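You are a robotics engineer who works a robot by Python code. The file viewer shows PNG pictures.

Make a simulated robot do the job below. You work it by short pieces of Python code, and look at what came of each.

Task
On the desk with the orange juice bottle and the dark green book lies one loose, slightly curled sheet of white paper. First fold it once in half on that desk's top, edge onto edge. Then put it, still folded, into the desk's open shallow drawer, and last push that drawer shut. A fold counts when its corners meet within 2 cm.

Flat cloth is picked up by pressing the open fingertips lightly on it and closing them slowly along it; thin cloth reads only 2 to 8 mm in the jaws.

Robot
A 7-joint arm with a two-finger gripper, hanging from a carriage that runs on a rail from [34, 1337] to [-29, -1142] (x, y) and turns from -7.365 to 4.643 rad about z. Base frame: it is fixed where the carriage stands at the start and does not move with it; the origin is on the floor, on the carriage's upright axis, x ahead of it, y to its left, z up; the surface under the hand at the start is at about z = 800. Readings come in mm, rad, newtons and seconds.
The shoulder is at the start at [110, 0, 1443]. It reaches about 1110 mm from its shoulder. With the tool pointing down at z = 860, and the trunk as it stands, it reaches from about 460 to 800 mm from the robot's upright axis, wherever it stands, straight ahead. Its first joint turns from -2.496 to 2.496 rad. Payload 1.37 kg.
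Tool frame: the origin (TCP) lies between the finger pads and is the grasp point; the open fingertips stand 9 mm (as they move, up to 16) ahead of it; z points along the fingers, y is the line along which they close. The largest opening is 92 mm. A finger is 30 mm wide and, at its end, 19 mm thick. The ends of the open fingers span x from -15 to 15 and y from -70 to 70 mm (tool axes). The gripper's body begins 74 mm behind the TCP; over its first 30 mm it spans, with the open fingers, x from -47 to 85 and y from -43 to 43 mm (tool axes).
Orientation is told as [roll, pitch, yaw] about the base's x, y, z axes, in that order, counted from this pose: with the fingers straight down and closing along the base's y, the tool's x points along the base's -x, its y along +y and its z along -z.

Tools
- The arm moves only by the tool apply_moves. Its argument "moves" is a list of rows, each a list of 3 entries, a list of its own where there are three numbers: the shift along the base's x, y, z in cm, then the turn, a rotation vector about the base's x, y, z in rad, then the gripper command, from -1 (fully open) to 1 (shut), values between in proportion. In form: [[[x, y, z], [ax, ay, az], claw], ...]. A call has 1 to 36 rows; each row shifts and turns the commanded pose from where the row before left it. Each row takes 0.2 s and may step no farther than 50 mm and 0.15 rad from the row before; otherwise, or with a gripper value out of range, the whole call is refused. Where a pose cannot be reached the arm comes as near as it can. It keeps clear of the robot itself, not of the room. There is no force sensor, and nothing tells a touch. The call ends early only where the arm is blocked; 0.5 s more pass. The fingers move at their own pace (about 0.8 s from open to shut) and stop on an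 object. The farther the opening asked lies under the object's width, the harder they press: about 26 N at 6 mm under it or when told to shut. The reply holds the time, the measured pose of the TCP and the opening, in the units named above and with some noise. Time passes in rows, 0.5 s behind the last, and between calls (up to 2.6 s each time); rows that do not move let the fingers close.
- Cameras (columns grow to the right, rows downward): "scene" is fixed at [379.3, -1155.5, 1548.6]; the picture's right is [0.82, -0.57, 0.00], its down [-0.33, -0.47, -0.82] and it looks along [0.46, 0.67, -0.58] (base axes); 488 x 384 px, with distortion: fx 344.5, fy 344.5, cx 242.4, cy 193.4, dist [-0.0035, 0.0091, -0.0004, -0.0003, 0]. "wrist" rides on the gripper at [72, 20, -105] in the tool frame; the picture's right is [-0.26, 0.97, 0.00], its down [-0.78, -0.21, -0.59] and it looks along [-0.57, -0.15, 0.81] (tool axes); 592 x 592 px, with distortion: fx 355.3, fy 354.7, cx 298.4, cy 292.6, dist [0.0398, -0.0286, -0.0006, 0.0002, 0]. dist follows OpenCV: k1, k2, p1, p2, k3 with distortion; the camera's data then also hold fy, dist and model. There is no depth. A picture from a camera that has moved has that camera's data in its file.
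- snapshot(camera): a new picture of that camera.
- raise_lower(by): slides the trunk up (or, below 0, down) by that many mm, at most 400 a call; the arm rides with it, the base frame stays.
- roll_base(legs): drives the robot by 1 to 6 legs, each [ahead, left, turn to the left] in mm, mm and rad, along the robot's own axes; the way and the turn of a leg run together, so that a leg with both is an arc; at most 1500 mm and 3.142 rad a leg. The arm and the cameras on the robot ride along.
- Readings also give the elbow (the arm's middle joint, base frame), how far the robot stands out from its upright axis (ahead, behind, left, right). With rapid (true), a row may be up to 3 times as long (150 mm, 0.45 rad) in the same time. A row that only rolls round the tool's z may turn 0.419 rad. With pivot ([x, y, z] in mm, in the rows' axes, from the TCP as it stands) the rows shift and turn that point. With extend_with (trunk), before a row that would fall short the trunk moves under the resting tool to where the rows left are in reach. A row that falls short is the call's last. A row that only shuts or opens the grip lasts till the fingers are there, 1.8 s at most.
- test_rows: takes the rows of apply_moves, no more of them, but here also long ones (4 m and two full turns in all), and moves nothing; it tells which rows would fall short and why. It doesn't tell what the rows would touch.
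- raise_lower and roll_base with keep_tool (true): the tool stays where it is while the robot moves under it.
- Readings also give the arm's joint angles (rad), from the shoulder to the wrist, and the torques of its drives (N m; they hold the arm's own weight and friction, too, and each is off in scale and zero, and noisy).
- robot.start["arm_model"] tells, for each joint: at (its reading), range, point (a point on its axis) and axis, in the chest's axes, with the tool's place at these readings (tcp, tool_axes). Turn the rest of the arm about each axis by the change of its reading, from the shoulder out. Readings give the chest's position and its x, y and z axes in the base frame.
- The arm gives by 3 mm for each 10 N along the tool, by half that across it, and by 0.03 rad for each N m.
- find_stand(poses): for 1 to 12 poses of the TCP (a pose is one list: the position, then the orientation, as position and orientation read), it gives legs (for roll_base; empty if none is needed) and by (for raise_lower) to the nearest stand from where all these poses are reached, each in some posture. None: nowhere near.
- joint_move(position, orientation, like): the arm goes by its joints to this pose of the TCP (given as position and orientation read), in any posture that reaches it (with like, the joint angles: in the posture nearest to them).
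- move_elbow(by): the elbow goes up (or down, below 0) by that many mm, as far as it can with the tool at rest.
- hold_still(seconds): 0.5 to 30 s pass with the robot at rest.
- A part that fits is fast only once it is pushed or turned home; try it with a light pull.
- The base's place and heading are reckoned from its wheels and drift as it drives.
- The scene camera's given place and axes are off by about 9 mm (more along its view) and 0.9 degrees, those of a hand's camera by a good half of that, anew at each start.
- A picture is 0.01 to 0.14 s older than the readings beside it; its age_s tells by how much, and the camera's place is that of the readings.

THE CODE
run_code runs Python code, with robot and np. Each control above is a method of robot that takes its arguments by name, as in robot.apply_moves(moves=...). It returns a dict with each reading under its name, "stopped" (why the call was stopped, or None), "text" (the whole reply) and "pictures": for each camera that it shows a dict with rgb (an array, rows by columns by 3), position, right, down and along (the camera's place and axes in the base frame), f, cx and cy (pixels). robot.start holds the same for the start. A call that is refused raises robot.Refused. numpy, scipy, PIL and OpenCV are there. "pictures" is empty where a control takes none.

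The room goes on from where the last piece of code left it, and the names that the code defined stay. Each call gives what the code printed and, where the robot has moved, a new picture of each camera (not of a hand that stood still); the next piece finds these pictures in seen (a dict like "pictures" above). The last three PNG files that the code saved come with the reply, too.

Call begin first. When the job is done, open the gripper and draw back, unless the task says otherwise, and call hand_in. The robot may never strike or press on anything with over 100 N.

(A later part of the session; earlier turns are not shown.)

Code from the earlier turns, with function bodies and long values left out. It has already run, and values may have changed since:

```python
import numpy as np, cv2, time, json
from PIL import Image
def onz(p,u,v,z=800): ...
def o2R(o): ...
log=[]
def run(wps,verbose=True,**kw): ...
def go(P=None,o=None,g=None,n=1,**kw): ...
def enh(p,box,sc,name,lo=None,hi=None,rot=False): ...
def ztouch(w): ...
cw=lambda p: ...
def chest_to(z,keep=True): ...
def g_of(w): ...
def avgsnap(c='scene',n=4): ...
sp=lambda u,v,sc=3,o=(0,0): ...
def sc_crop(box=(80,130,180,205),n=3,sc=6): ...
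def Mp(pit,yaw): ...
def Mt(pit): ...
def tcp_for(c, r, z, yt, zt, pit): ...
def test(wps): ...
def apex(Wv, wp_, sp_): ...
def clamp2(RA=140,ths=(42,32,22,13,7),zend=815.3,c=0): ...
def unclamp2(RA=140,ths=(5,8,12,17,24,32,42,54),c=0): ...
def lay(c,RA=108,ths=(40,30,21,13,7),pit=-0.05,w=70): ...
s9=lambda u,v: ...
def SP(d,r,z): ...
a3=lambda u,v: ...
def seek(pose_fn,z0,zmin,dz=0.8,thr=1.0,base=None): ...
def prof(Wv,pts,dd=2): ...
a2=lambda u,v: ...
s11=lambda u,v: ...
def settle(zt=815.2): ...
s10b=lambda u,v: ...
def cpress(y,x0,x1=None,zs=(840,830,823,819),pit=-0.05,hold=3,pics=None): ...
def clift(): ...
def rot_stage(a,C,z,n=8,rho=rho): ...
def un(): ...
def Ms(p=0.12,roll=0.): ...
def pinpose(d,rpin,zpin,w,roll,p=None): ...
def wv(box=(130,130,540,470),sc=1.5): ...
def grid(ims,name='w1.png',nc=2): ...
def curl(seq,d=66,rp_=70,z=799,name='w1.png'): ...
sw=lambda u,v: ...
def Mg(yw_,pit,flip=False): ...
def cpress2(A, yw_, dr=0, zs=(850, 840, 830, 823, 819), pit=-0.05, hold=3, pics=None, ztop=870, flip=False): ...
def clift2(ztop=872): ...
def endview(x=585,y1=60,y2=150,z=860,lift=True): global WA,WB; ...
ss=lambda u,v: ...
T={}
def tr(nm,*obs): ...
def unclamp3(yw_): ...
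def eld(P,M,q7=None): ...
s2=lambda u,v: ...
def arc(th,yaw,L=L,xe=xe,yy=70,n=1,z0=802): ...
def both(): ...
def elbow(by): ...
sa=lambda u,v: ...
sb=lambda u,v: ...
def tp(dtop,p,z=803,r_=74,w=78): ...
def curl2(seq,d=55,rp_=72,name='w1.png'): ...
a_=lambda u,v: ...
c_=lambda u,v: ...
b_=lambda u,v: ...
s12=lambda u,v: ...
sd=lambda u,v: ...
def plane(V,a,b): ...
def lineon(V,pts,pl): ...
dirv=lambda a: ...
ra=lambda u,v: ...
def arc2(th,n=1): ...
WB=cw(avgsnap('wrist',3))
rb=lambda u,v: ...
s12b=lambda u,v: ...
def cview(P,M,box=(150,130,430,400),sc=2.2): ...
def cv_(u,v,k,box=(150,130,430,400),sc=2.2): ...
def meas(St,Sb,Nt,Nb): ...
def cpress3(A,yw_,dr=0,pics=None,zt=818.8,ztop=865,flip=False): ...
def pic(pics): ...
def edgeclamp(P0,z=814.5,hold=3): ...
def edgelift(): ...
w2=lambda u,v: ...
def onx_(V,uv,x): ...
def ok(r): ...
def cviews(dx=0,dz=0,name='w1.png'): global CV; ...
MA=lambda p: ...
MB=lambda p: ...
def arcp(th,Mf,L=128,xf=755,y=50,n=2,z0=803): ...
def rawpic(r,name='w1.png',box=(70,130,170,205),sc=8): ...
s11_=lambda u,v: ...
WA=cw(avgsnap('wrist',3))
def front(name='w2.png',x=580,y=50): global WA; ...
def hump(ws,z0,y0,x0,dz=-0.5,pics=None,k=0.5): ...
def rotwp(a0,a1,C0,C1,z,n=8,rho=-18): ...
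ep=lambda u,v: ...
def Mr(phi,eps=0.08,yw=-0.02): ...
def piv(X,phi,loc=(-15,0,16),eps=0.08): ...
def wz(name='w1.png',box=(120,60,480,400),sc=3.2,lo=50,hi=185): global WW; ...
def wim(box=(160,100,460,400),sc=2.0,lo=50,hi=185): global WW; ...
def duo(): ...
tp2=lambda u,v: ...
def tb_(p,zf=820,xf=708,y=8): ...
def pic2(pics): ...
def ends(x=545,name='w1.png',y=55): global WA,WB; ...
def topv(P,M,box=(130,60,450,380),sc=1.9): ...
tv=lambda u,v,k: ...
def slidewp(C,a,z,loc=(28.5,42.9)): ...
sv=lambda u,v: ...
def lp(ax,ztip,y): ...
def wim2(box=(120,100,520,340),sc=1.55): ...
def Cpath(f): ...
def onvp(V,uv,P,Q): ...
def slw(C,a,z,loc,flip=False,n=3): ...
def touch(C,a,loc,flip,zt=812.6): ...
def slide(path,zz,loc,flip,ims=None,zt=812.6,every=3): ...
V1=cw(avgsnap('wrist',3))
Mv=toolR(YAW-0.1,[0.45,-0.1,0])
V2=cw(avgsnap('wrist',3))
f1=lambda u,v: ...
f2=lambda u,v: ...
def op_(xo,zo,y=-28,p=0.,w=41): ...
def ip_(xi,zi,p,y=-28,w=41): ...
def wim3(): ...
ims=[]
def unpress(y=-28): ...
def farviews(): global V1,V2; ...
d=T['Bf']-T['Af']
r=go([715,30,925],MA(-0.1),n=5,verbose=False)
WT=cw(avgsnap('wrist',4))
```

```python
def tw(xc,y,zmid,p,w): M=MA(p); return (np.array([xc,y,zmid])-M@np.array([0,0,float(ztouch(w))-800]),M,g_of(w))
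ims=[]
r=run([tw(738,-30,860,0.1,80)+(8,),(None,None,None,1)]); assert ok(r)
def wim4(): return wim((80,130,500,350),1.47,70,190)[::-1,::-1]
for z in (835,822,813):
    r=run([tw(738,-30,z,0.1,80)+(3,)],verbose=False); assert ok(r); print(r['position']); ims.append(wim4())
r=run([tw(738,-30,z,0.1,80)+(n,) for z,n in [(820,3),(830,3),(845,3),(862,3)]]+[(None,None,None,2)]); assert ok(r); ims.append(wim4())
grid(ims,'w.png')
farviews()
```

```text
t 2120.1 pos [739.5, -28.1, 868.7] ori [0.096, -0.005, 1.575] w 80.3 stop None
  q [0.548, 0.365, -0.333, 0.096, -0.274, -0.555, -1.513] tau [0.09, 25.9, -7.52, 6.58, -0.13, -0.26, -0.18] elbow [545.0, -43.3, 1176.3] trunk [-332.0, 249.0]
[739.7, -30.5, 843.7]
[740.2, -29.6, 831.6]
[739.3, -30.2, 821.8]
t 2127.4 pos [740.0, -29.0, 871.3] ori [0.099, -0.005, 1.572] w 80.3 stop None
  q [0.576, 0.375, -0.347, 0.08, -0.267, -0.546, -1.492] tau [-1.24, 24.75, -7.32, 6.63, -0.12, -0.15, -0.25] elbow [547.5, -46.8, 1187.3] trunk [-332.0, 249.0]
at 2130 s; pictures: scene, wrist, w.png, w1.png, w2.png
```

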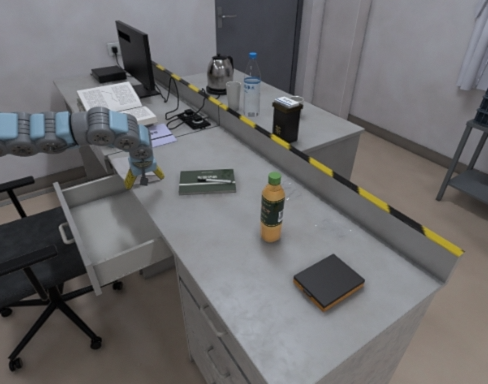

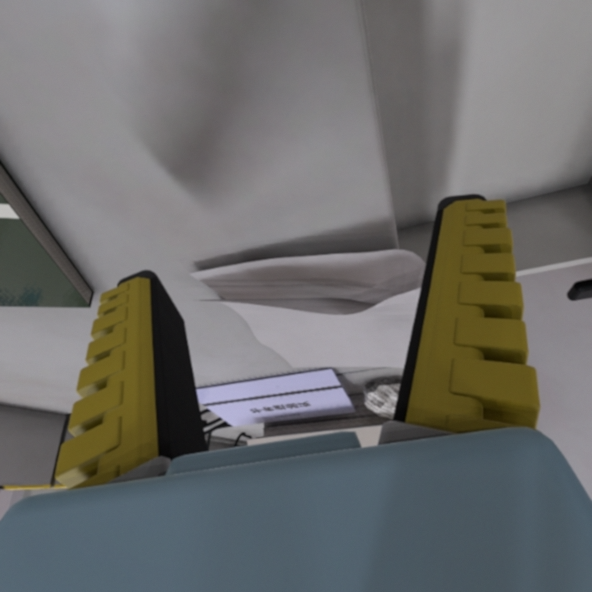

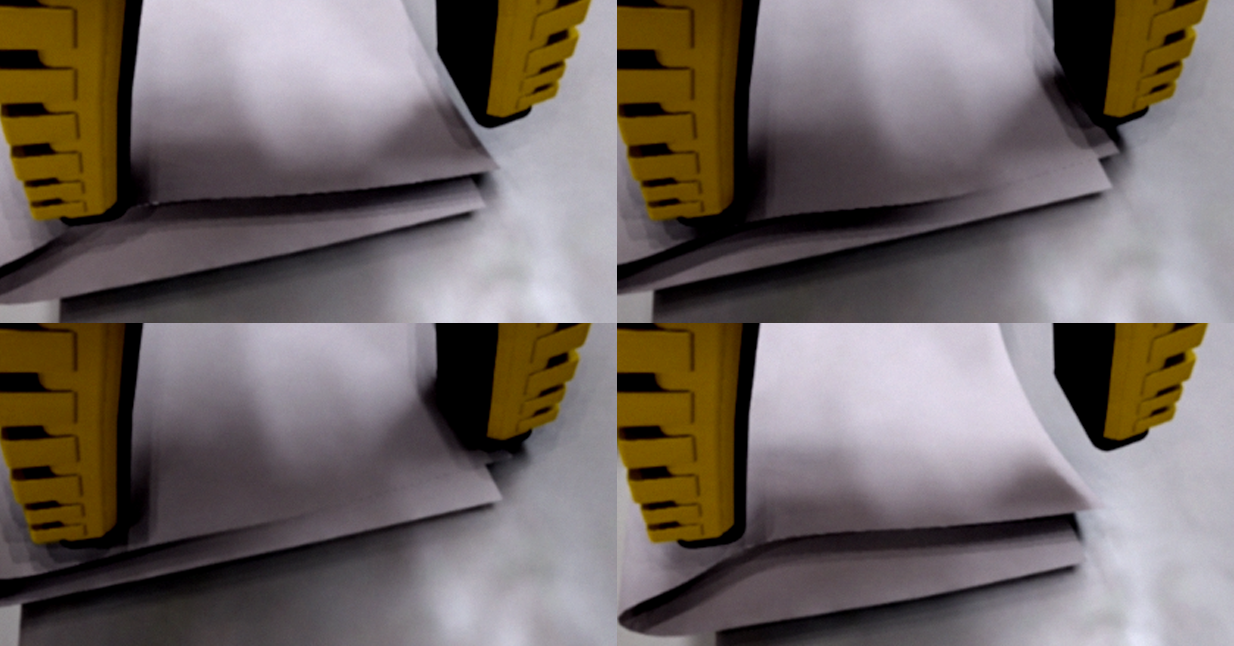

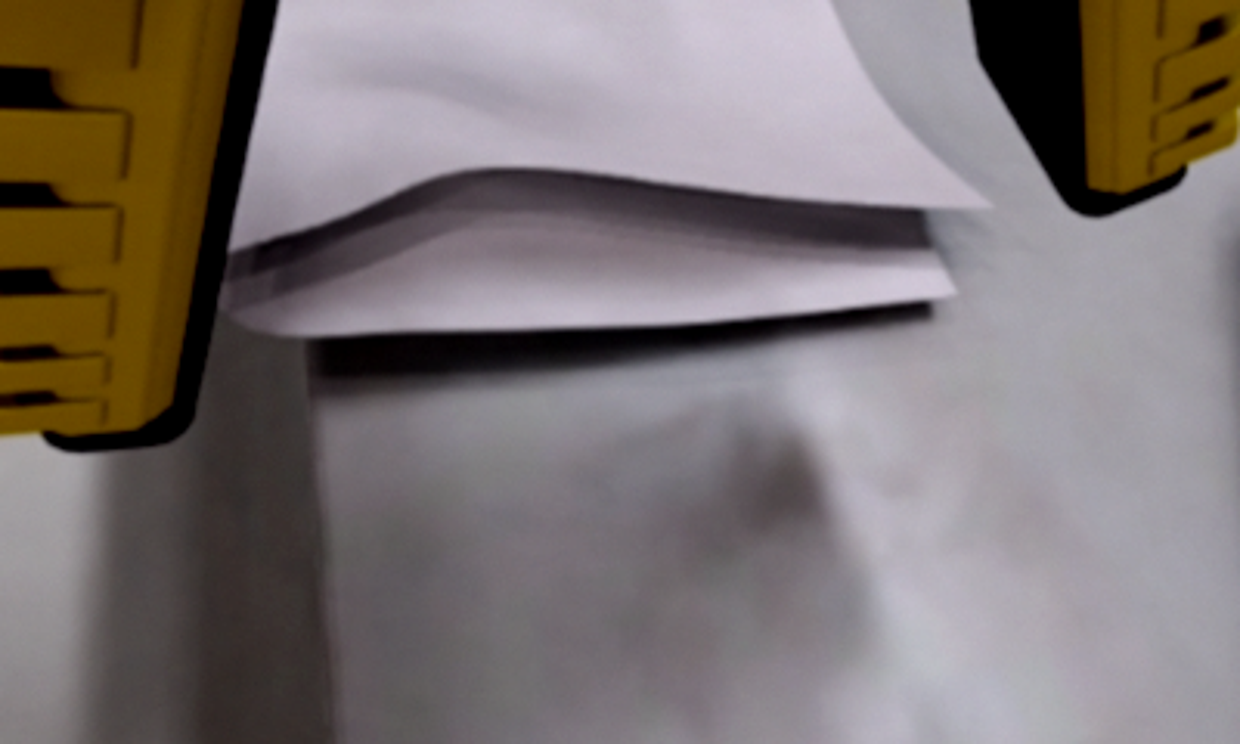

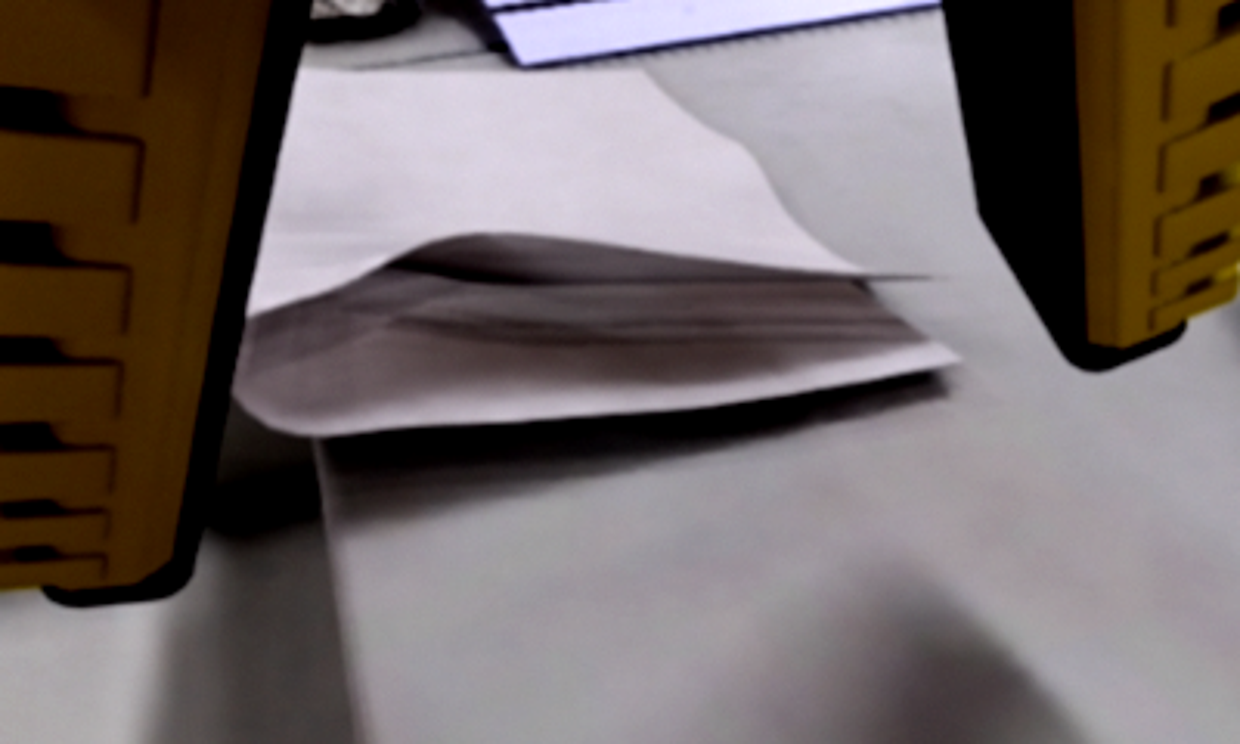

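```python
tr('Bf',(V1,*f1(995,206)),(V2,*f2(975,278))); tr('Af',(V1,*f1(957,294)),(V2,*f2(962,360)))
d=T['Bf']-T['Af']; print(d.round(1),np.linalg.norm(d))
tp3=lambda u,v: sp(1199-u,959-v,2.4,(60,0))
for nm,uv,z in [('Bnear',(726,151),805),('nearside',(360,148),828),('fold1',(297,410),828),('fold2',(290,700),830),('fold3',(298,950),835),('Bfar',(1022,800),813)]:
    print(nm,onz(WT,*tp3(*uv),z).round(0))
tr('Bn',(WT,*tp3(726,151)),(V2,*f2(645,70)))
r=go([705,-60,905],MA(-0.1),g=-1,n=5,verbose=False)
r=go([735,40,905],Mp(-0.1,0),n=12); assert ok(r)
chest_to(1385)
print(log[-1]['elbow'])
```

```text
Bf [790.  -49.1 820.3] [0.8, 0.8]
Af [779.7 -61.  810.5] [0.9, 0.9]
[10.2 11.9  9.8] 18.497088741672773
Bnear [798. 158. 805.]
nearside [672. 159. 828.]
fold1 [650.  72. 828.]
fold2 [647.   6. 830.]
fold3 [648. -34. 835.]
Bfar [793. -48. 813.]
Bn [794.6 151.4 812.3] [0.1, 0.1]
t 2134.9 pos [735.7, 41.9, 900.7] ori [0.003, -0.105, -0.001] w 90.1 stop None
  q [0.489, 0.237, -0.459, 0.264, -0.688, -0.606, -0.058] tau [0.71, 22.09, -11.39, 9.06, -0.11, 0.26, -0.11] elbow [483.6, 51.9, 1139.1] trunk [-326.0, 255.0]
drift [ 1.7  1.1 -3.7]
t 2135.9 pos [736.7, 41.1, 901.3] ori [0.003, -0.105, -0.001] w 90.1 stop None
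  q [0.51, 0.241, -0.487, 0.269, -0.728, -0.62, -0.066] tau [-0.12, 20.4, -12.17, 6.25, -0.02, 0.01, -0.26] elbow [483.0, 55.7, 1132.8] trunk [-305.0, 276.0]
[483.6, 51.9, 1139.1]
at 2136 s; pictures: scene, wrist
```

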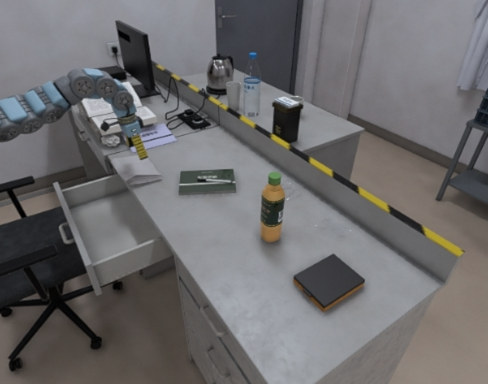

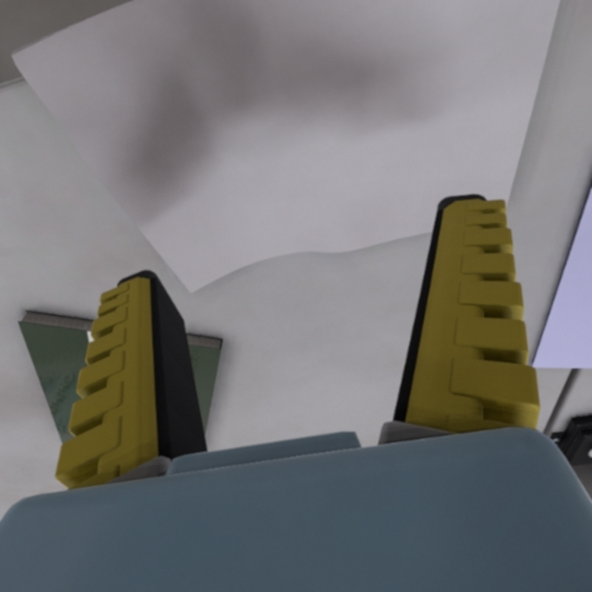

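```python
r=run([(None,None,-1,1),(None,None,None,2)],verbose=False)
loc=(0,38); C0=np.array([724,53.]); a0=1.5*np.pi-0.02; a1=0.5*np.pi-0.025
path=[(C0+np.array([6,-9])*min(1,3*f),a0+(a1-a0)*f) for f in np.linspace(0,1,23)[1:]]
okk=test([slw(C0,a0,850,loc,True),slw(C0,a0,812,loc,True)]+[slw(C,a,812,loc,True) for C,a in path])
okk2=test([slw(C0,a0,850,loc,True),slw(C0,a0,812,loc,True)]+[slw(C,a,812,loc,True) for C,a in path[:11]])
if okk2:
    zz=touch(C0,a0,loc,True); ims=[wim((0,60,592,420),1.0,60,185)]
    zz=slide(path[:11],zz,loc,True,ims); grid(ims,'w1.png')
```

```text
would fall short: row 24 (row 24: joint 7 at its end (1 is at the shoulder); short by 3.0 mm and 0.087 rad; another posture of the arm reaches the last pose; with extend_with the robot looks for a place from which the rows are in reach)
every row is in reach
touch [761.1, 50.6, 812.8] 26.66
0 [761.3, 46.2, 811.7] 26.58 | 1 [760.6, 38.4, 813.2] 26.69 | 2 [760.0, 31.2, 811.1] 26.1 | 3 [756.8, 26.2, 814.3] 28.05 | 4 [755.5, 21.4, 813.2] 24.85 | 5 [751.4, 16.0, 814.4] 29.43 | 6 [748.0, 13.8, 812.4] 27.01 | 7 [745.0, 9.6, 813.4] 25.73 | 8 [738.2, 7.9, 811.3] 25.62 | 9 [732.4, 5.5, 812.4] 26.76 | 10 [727.9, 4.3, 812.6] 25.72 |
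at 2152 s; pictures: scene, wrist, w1.png
```

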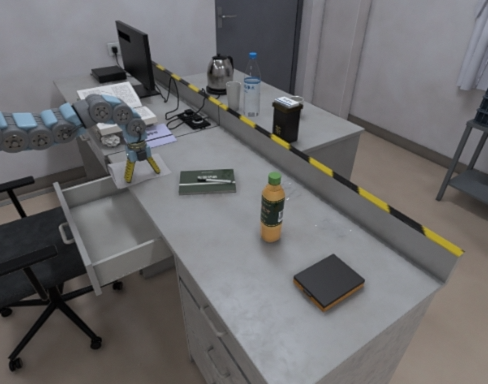

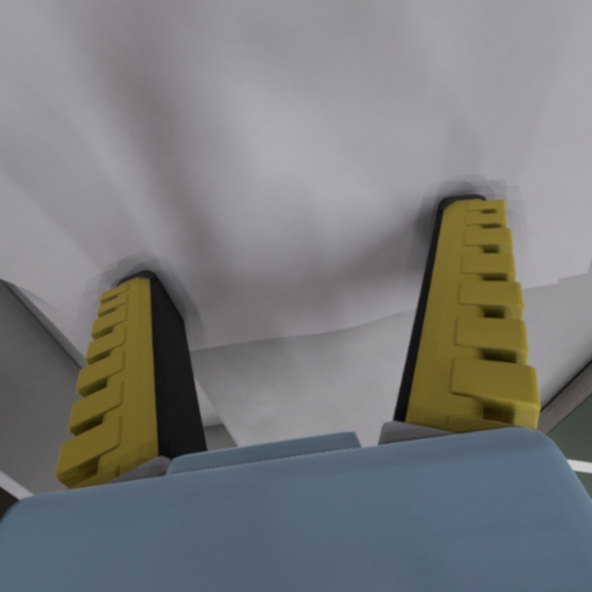

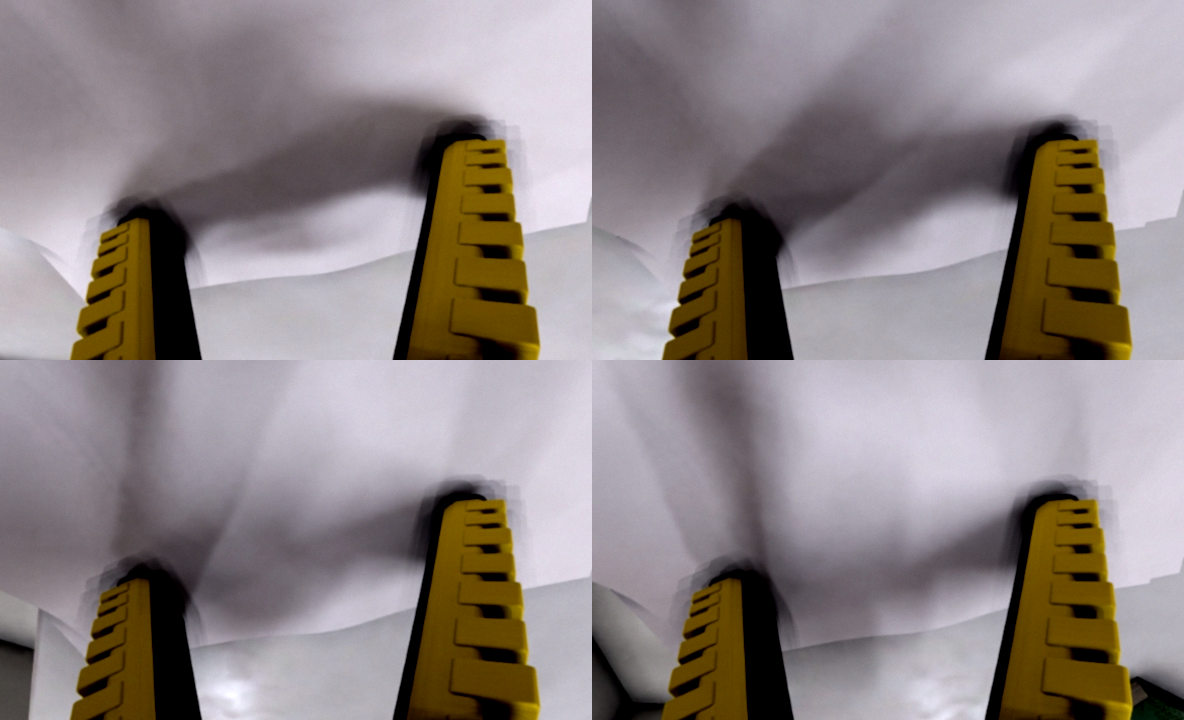

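```python
r=edgelift(); assert ok(r)
r=go([680,30,935],Mp(-0.3,-0.8),n=7,verbose=False); assert ok(r)
chest_to(1445)
r=go([560,45,915],Mp(-0.55,0),n=10); assert ok(r)
def ends(x=545,name='w1.png',y=55):
    global WA,WB
    run([([x,y,850],Mp(-0.8,0.0),None,6),(None,None,None,2)],verbose=False)
    WA=cw(avgsnap('wrist',3)); enh(WA,(130,150,450,400),3.8,name,40,185,rot=True)
    run([([x+20,y+10,895],Mp(-0.5,0.0),None,6),(None,None,None,2)],verbose=False)
    WB=cw(avgsnap('wrist',3)); enh(WB,(130,150,450,400),3.8,'w2.png',40,185,rot=True)
ends(510,y=45)
```

```text
t 2160.0 pos [678.2, 29.4, 933.8] ori [-0.006, -0.301, -0.796] w 90.1 stop None
  q [0.25, 0.143, -0.483, 0.375, -1.117, -0.572, 0.56] tau [-1.01, 20.48, -10.72, 5.34, -0.47, 0.28, -0.09] elbow [408.2, 138.0, 1143.7] trunk [-366.0, 215.0]
t 2162.6 pos [559.6, 42.4, 915.3] ori [-0.003, -0.55, 0.007] w 90.1 stop None
  q [-0.127, -0.03, -0.492, 0.606, -0.789, -0.49, -0.571] tau [-0.86, 13.25, -3.73, 4.35, 0.4, 0.8, -0.09] elbow [233.3, 159.1, 1095.9] trunk [-366.0, 215.0]
at 2166 s; pictures: scene, wrist, w1.png, w2.png
```

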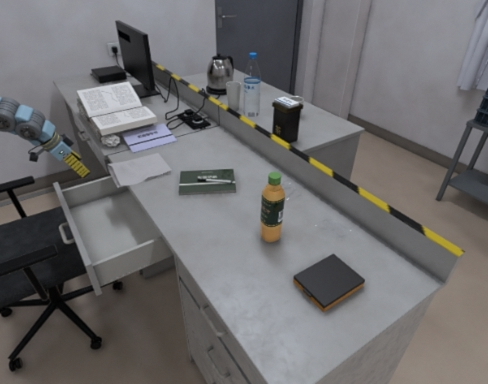

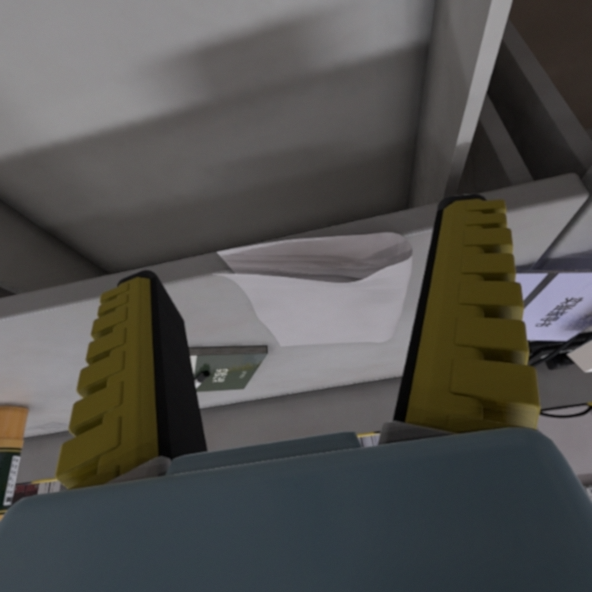

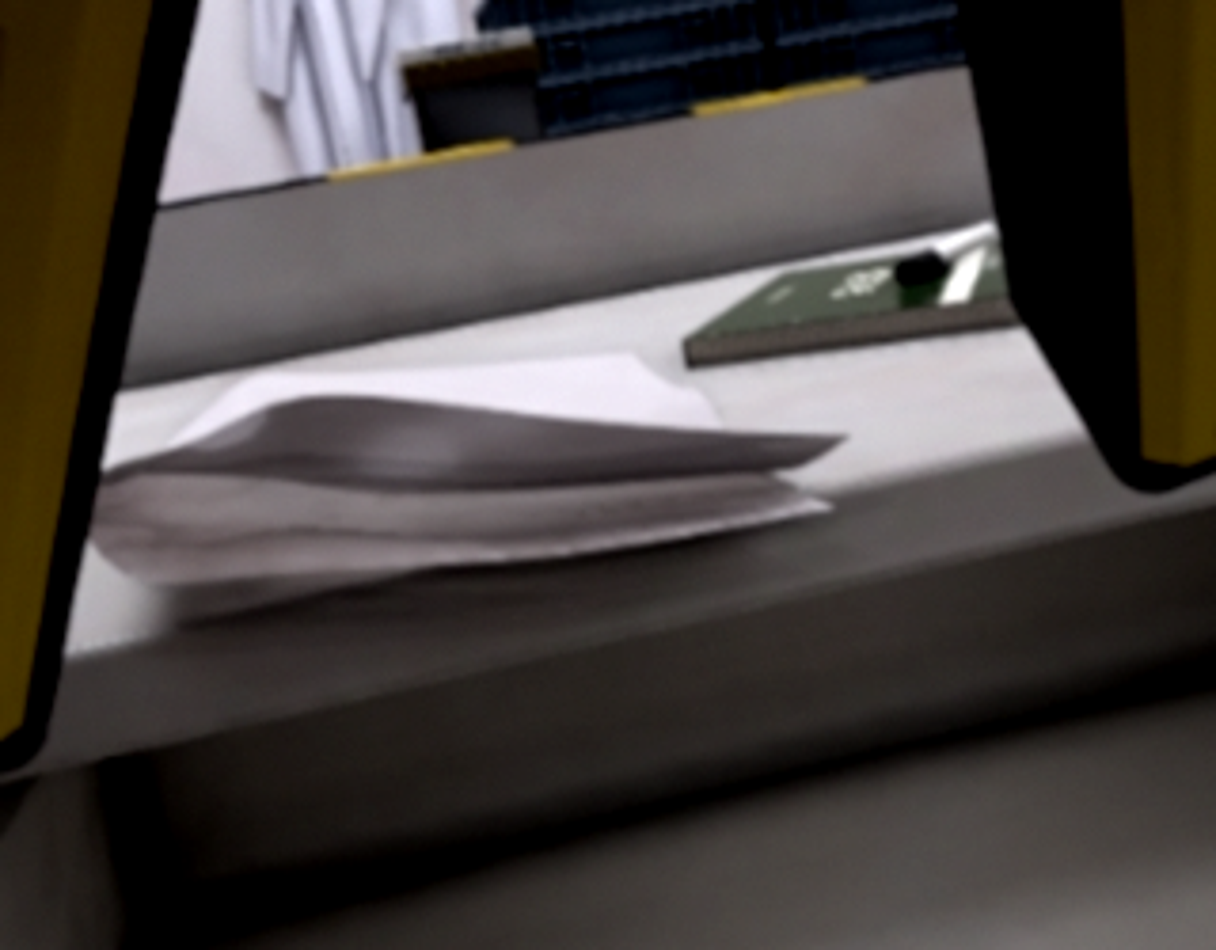

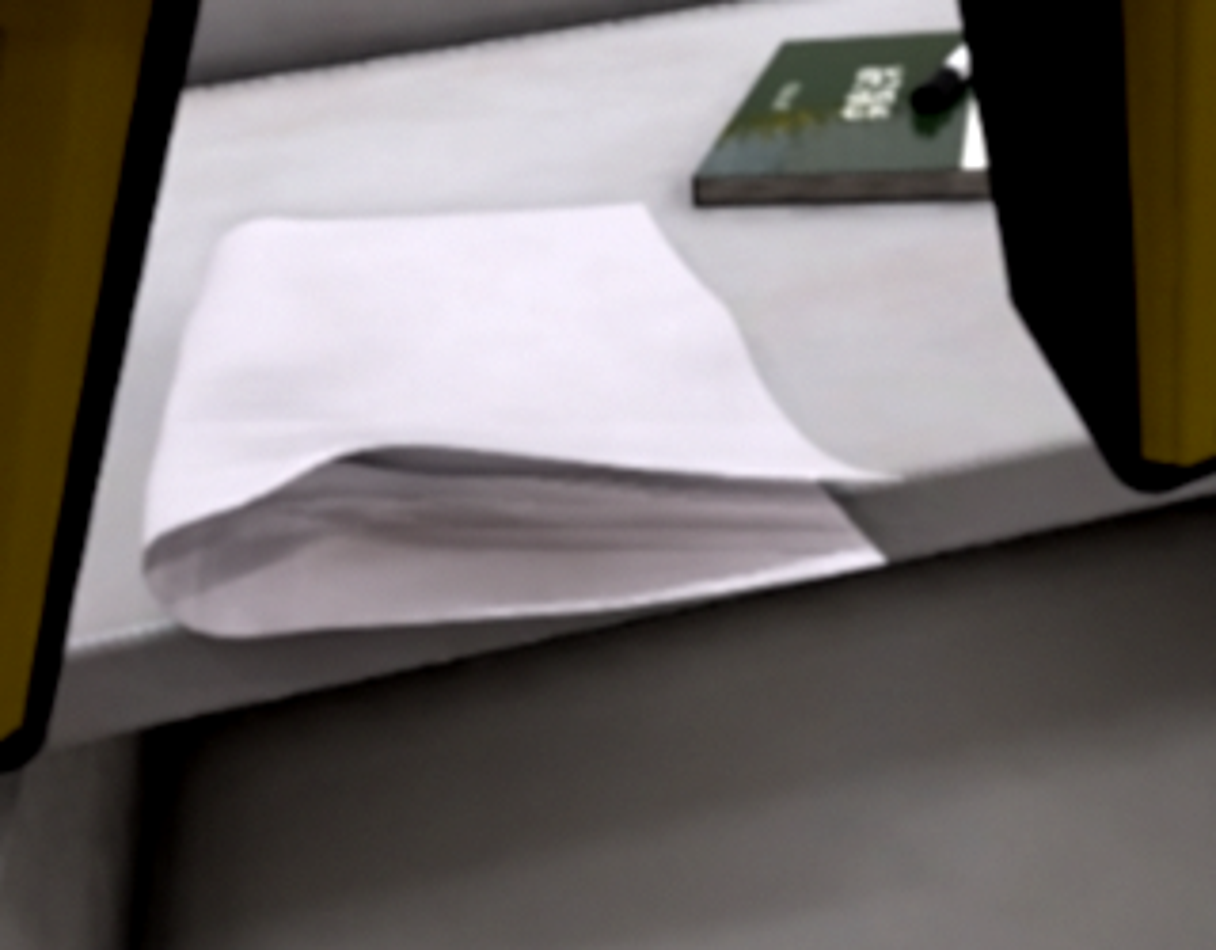

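View /tmp/w1.png

```text
The path /tmp/w1.png does not exist. Please provide a valid path.
```

```python
import os; print(os.getcwd())
enh(WA,(130,150,450,400),3.8,'w1.png',40,185,rot=True)
enh(WB,(130,150,450,400),3.8,'w2.png',40,185,rot=True)
Image.fromarray(sc_crop(box=(60,110,220,250),n=3,sc=6)).save('s.png')
tr('A',(WA,*ep(834,509)),(WB,*ep(888,560))); tr('B',(WA,*ep(849,436)),(WB,*ep(905,480))); print(T['B']-T['A'],np.linalg.norm(T['B']-T['A']))
print(log[-1]['text'])
```

```text
/workdir/runs/start0
A [621.5 -17.5 804. ] [0.2, 0.2]
B [630.9 -25.9 815. ] [0.1, 0.1]
[ 9.407 -8.388 11.023] 16.74383435069033
time: 2166.3
position: [529.6, 54.1, 894.3]
orientation: [-0.004, -0.5, 0.007]
width: 90.1
joint angles: [-0.192, -0.051, -0.485, 0.611, -0.792, -0.492, -0.518]
joint torques: [0.13, 11.26, -3.87, 4.3, 0.3, 0.76, -0.14]
elbow: [208.5, 163.2, 1086.9]
joints allow a turn about the tool's z of: [3.665, -4.014]
trunk travel left (down, up): [-366.0, 215.0]
robot x, y, heading: [4.7, -3.5, -0.001]
stands out: [548.0, 140.0, 243.0, 120.0]
chest position: [0.7, -0.6, 1448.0]
chest axes: [[1.0, 0.0, 0.0001], [0.0, 1.0, 0.0], [-0.0001, 0.0, 1.0]]
at 2166 s; pictures: w1.png, w2.png, s.png
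```

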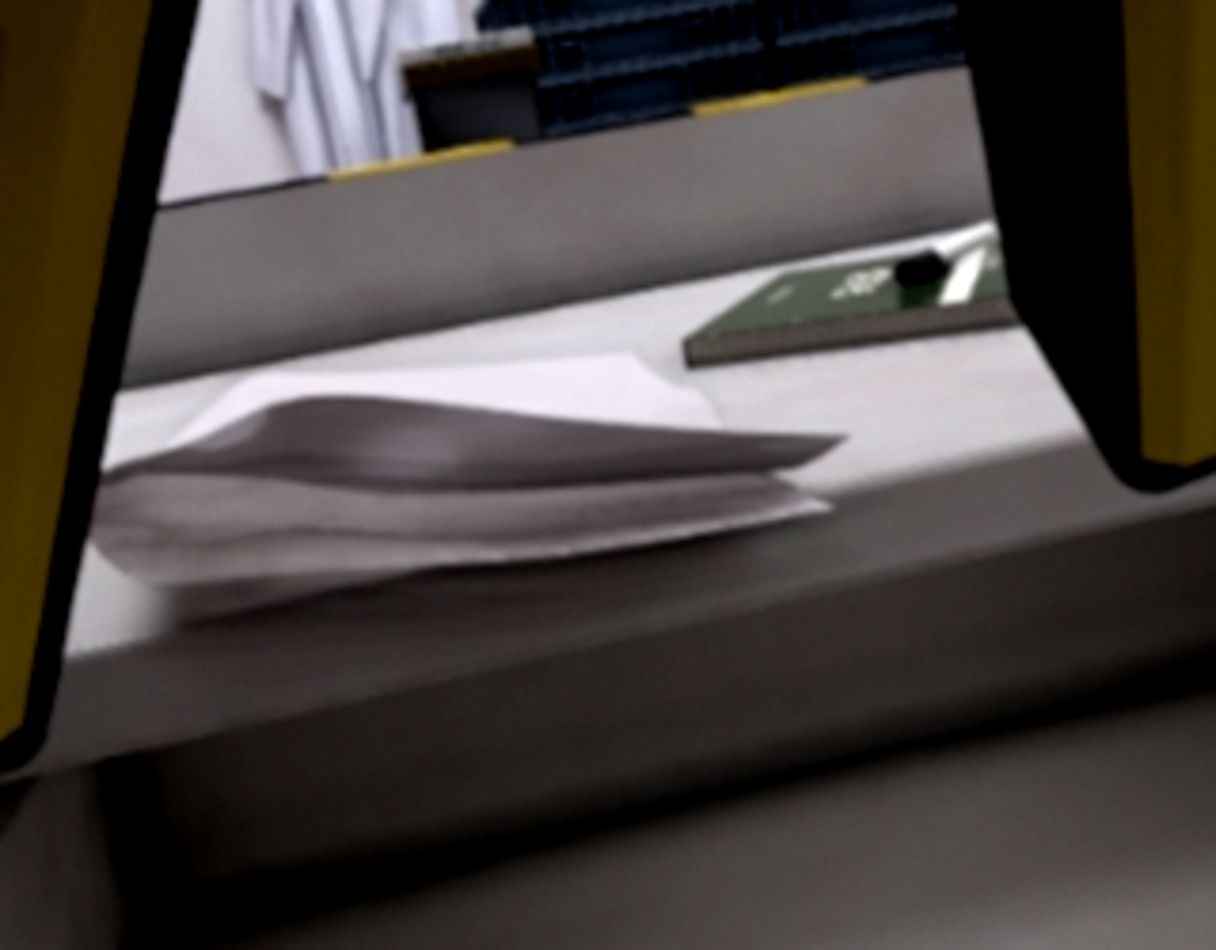

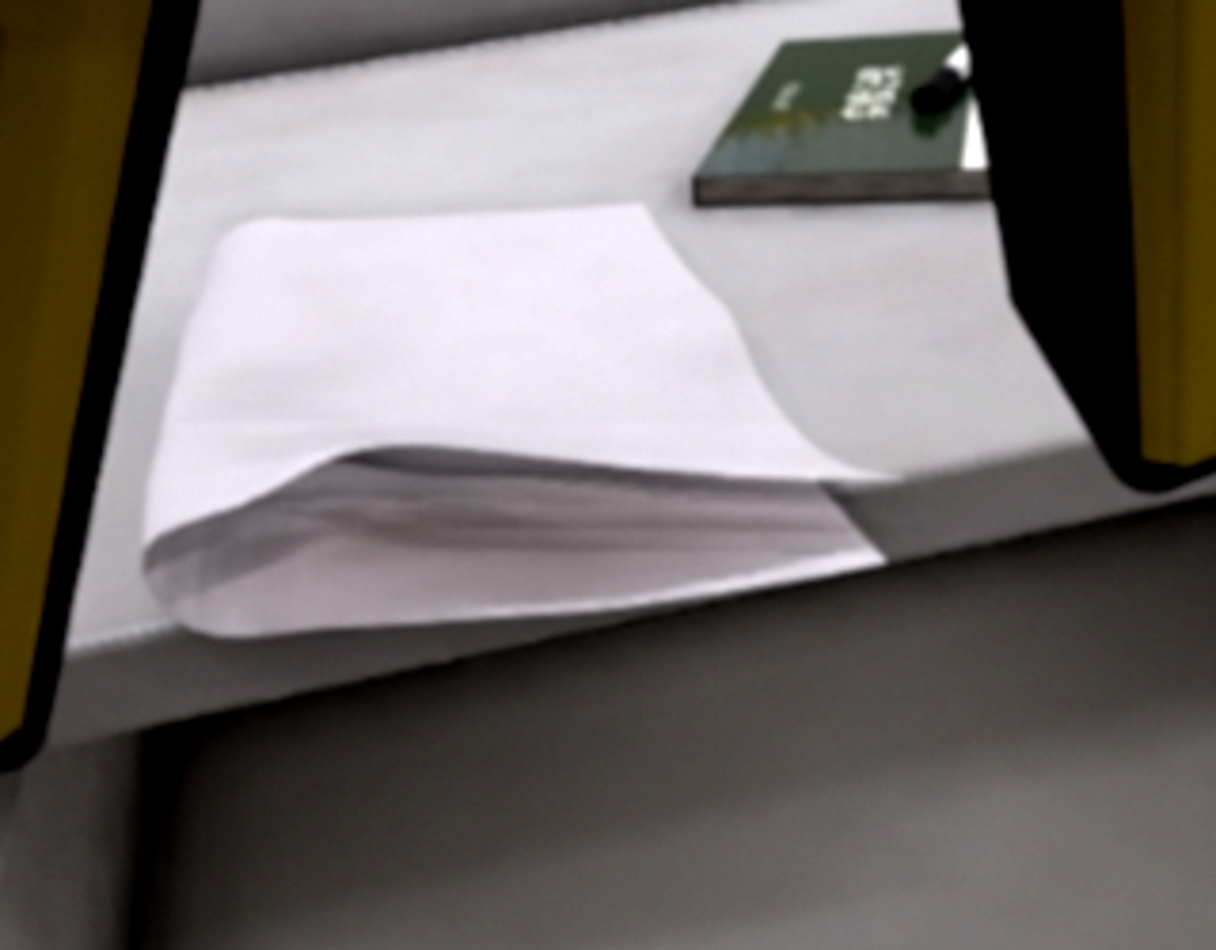

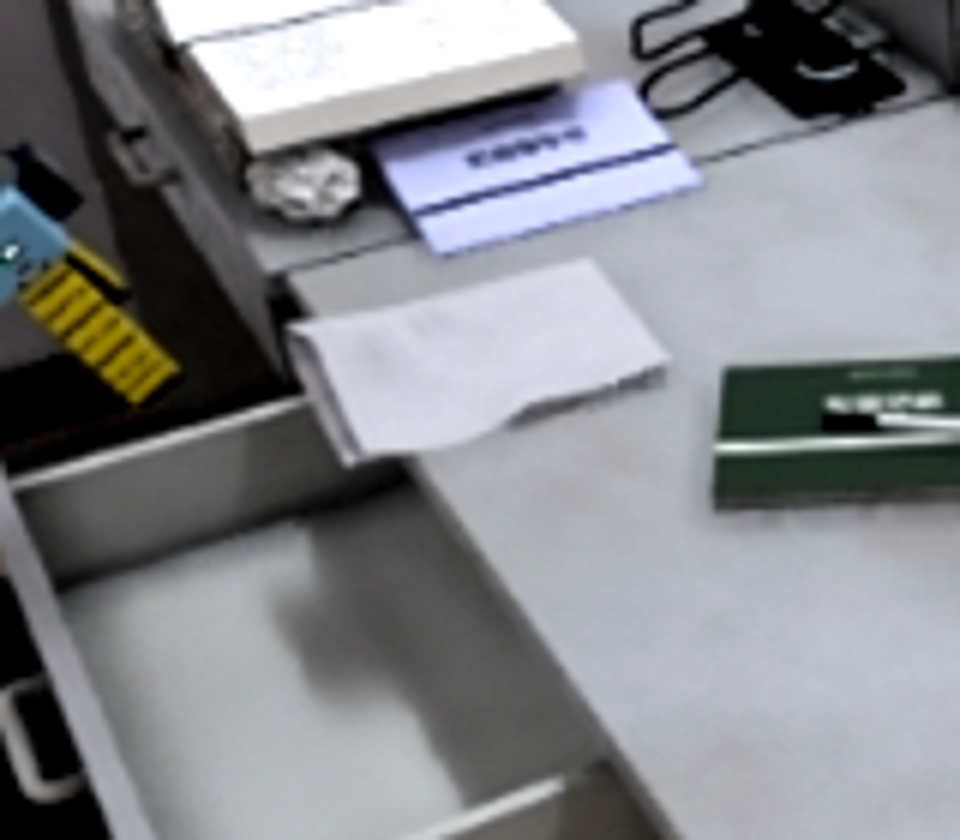

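```python
r=go([640,35,910],Mp(-0.25,0.8),n=8,verbose=False); assert ok(r)
a0=np.pi-0.02; C0=np.array([730.,44]); loc=(0,38)
P,M,_,_=slw(C0,a0,900,loc,False)
r=go(P,M,n=8,verbose=False); assert ok(r)
chest_to(1387); print(log[-1]['elbow'],log[-1]['joint angles'])
path=[(C0+(np.array([742,52])-C0)*t, a0+(np.pi/2-0.025-a0)*t) for t in np.linspace(0,1,12)[1:]]
test([slw(C0,a0,813,loc,False)]+[slw(C,a,812.6,loc,False) for C,a in path])
```

```text
t 2172.1 pos [727.9, 5.0, 900.7] ori [-0.003, 0.002, 1.557] w 90.1 stop None
  q [0.663, 0.276, -0.51, 0.209, -0.654, -0.628, -1.58] tau [-1.08, 19.37, -12.68, 5.72, -0.04, -0.07, -0.15] elbow [500.0, 7.7, 1151.8] trunk [-304.0, 277.0]
[501.7, 0.4, 1178.0] [0.628, 0.276, -0.447, 0.175, -0.564, -0.574, -1.539]
every row is in reach
at 2172 s; pictures: scene, wrist
```

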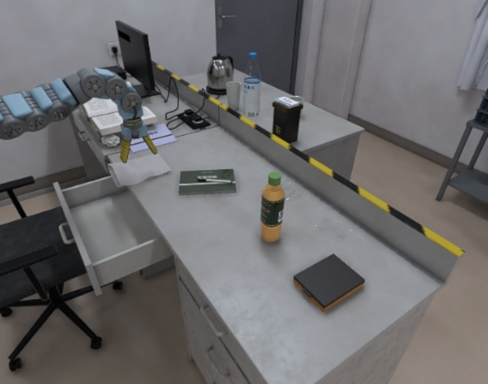

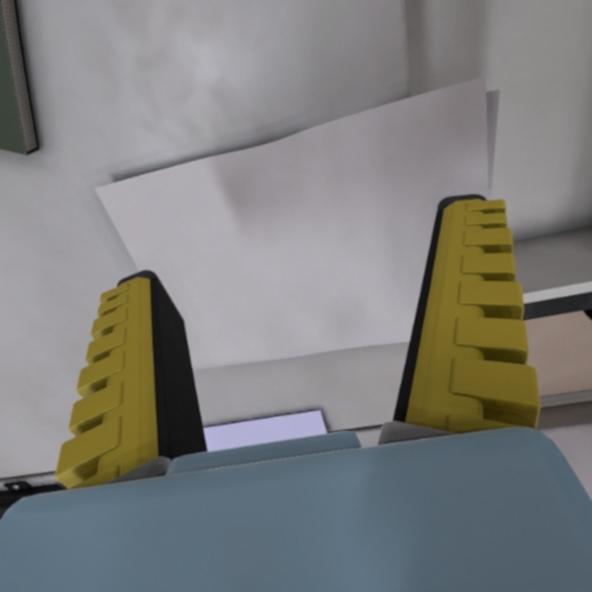

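```python
zz=touch(C0,a0,loc,False)
ims=[wim((0,60,592,420),1.0,60,185)]
zz=slide(path,zz,loc,False,ims)
grid(ims,'w1.png')
```

```text
touch [728.0, 3.9, 812.3] 21.72
0 [723.5, 5.9, 813.5] 21.77 | 1 [719.1, 7.9, 814.0] 22.33 | 2 [715.2, 11.4, 812.4] 23.39 | 3 [712.8, 15.2, 812.6] 20.67 | 4 [709.5, 18.3, 813.3] 23.52 | 5 [706.2, 24.3, 812.2] 23.29 | 6 [704.9, 27.9, 813.6] 22.2 | 7 [703.6, 33.3, 813.1] 21.77 | 8 [702.2, 40.7, 811.6] 22.56 | 9 [703.1, 46.9, 812.1] 23.03 | 10 [703.4, 52.3, 812.3] 22.52 |
at 2186 s; pictures: scene, wrist, w1.png
```

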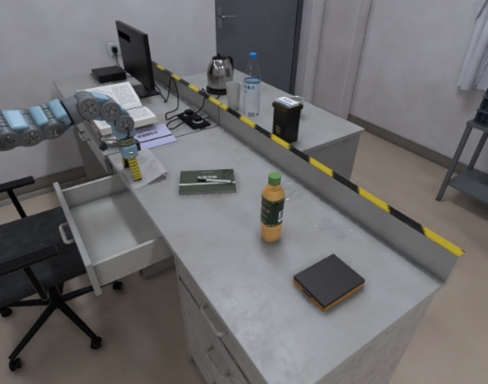

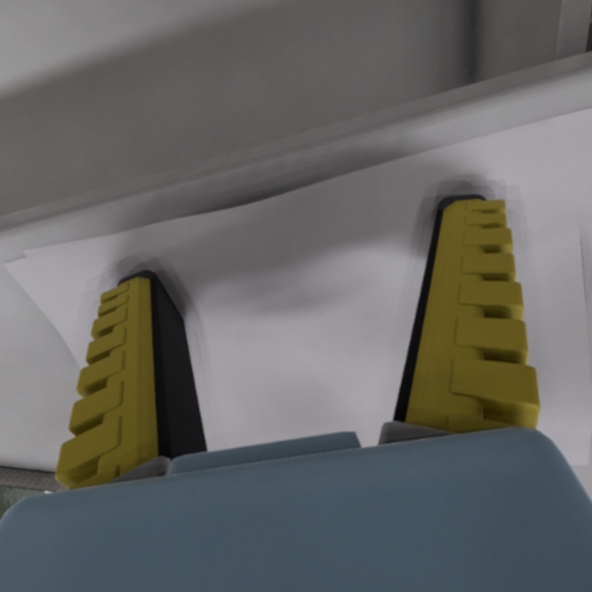

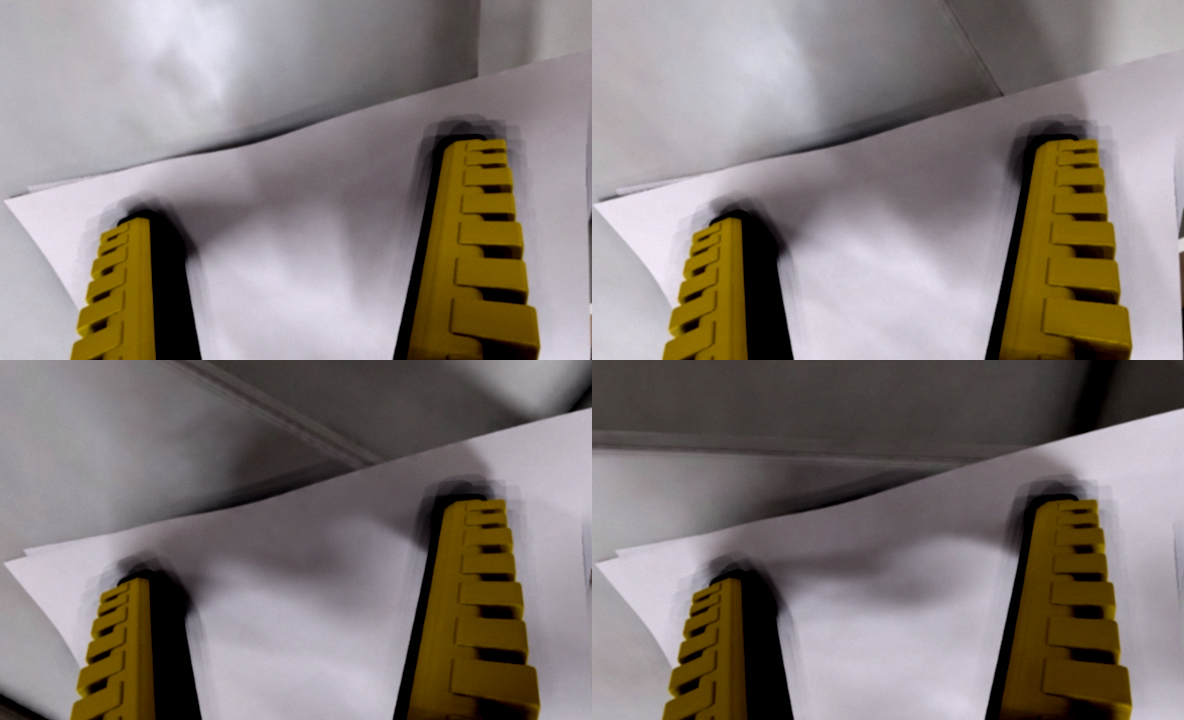

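```python
r=edgelift(); assert ok(r)
r=go([660,50,910],Mp(-0.25,0),n=5,verbose=False); assert ok(r)
chest_to(1430); print(log[-1]['elbow'])
cviews(-10,0)
front()
```

```text
t 2193.7 pos [660.1, 49.8, 909.2] ori [0.001, -0.247, 0.003] w 90.1 stop None
  q [0.232, 0.112, -0.485, 0.436, -0.934, -0.59, -0.367] tau [-1.11, 19.01, -9.46, 3.36, 0.09, 0.59, -0.3] elbow [388.5, 129.2, 1116.4] trunk [-347.0, 234.0]
[388.7, 133.1, 1103.5]
at 2202 s; pictures: scene, wrist, w1.png, w2.png
```

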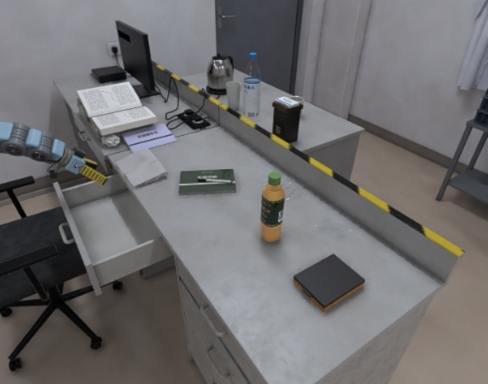

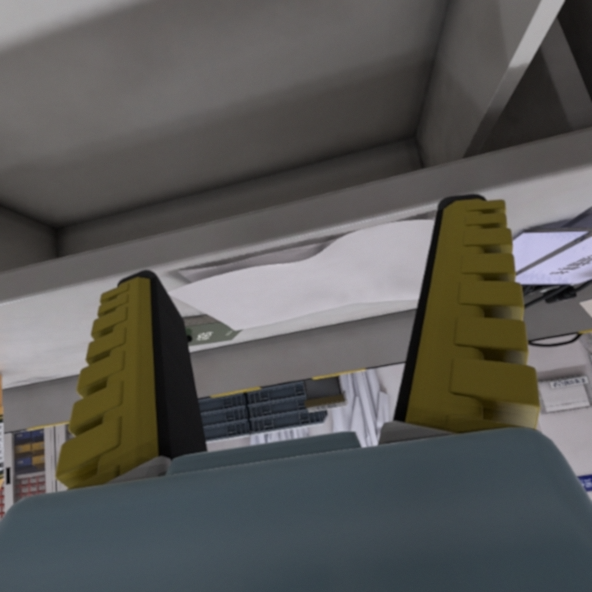

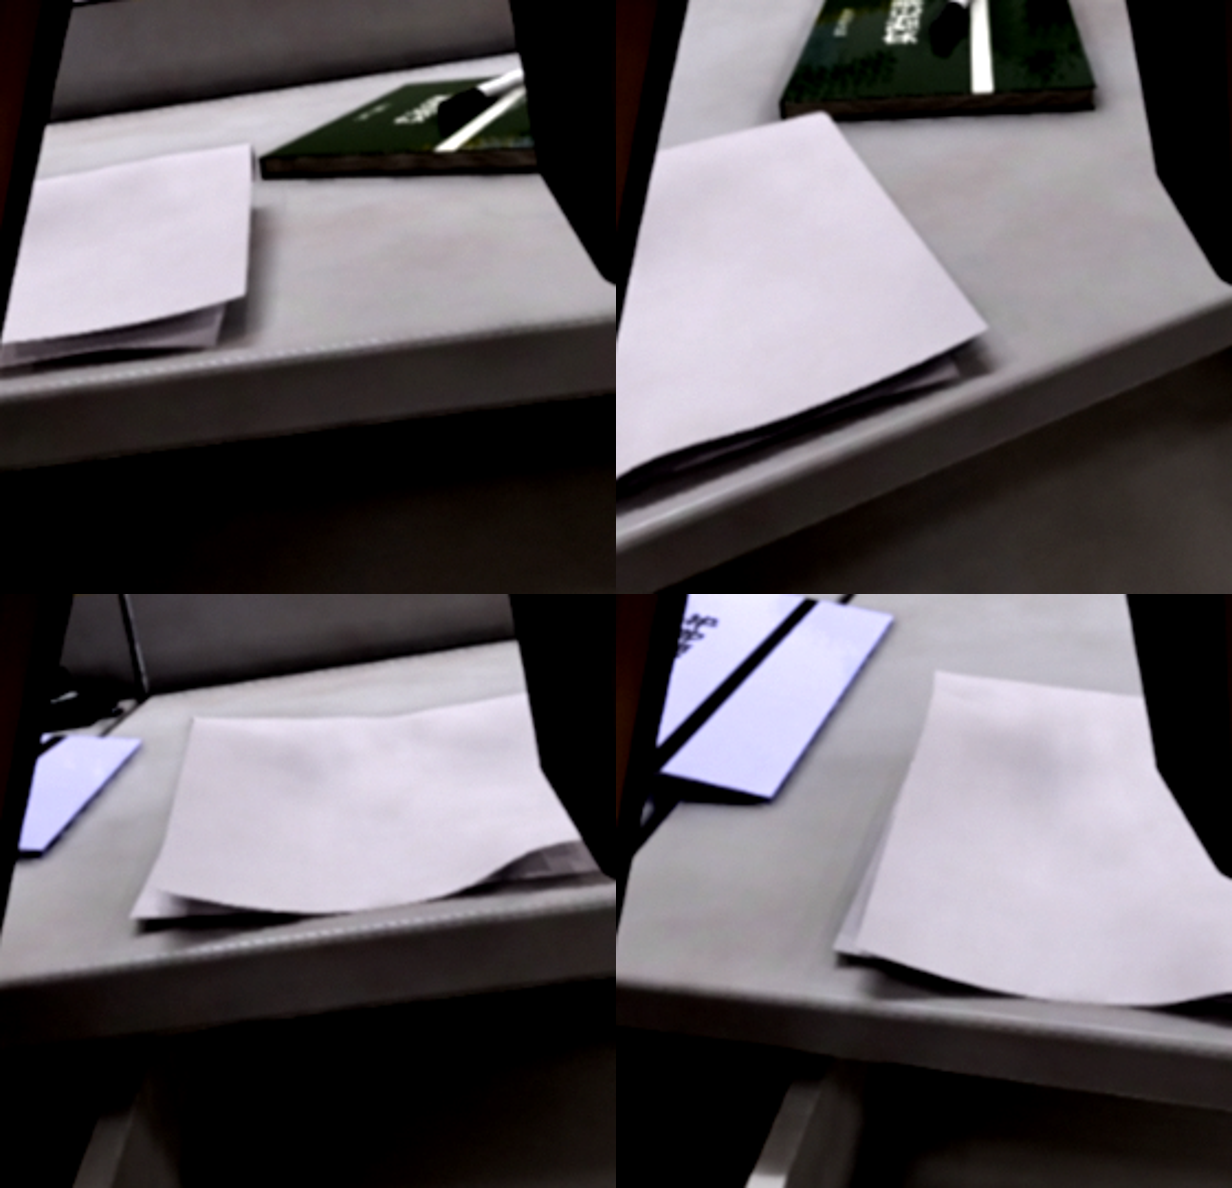

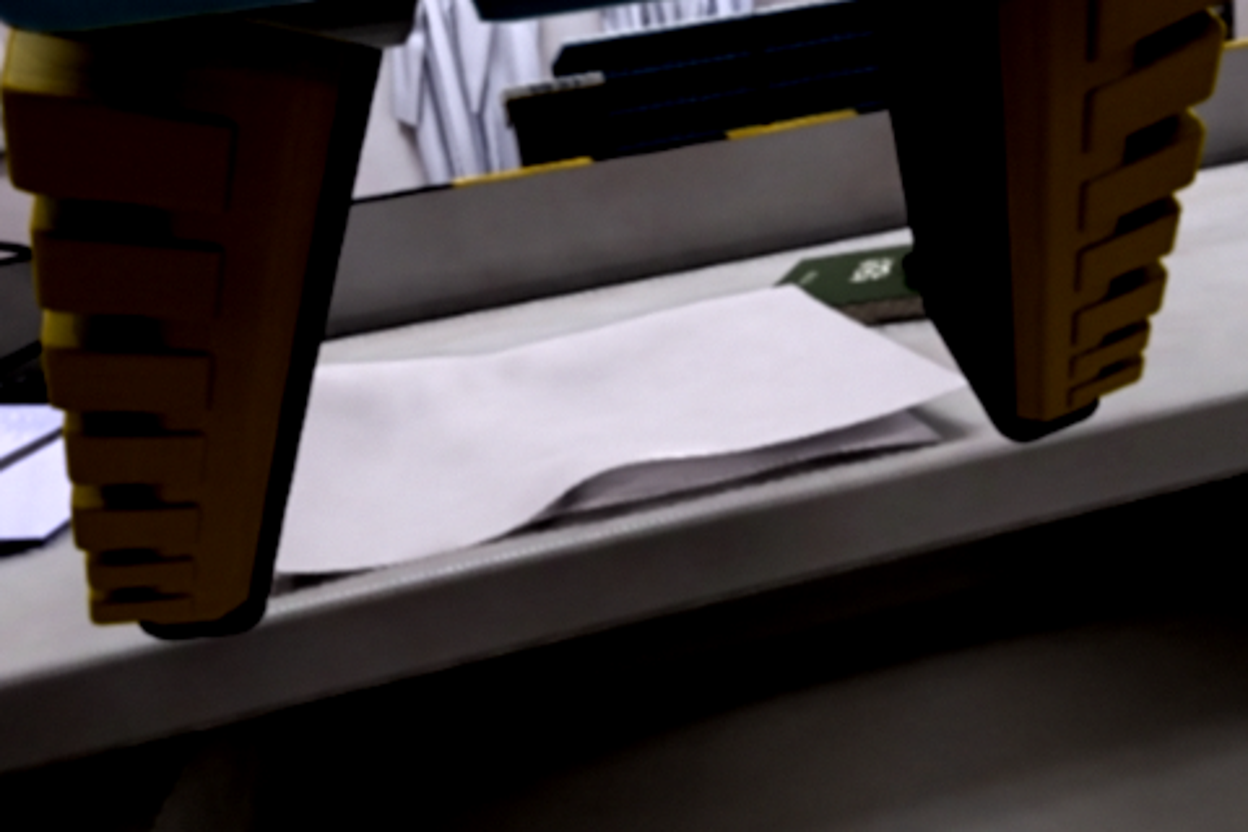

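```python
meas([(245,294),(989,329)],[(217,345),(960,378)],[(154,892),(858,952)],[(131,918),(833,950)])
```

```text
St [668.3 -54.1 813.2] [0.2, 0.2]
Sb [667.9 -43.8 799.7] [0.5, 0.5]
Nt [660.6 148.1 819.6] [0.9, 0.9]
Nb [671.  158.8 809.3] [0.2, 0.2]
S [  0.4 -10.2  13.6] 17.0
N [-10.4 -10.8  10.4] 18.2
at 2202 s; pictures: none, as the robot has not moved
```

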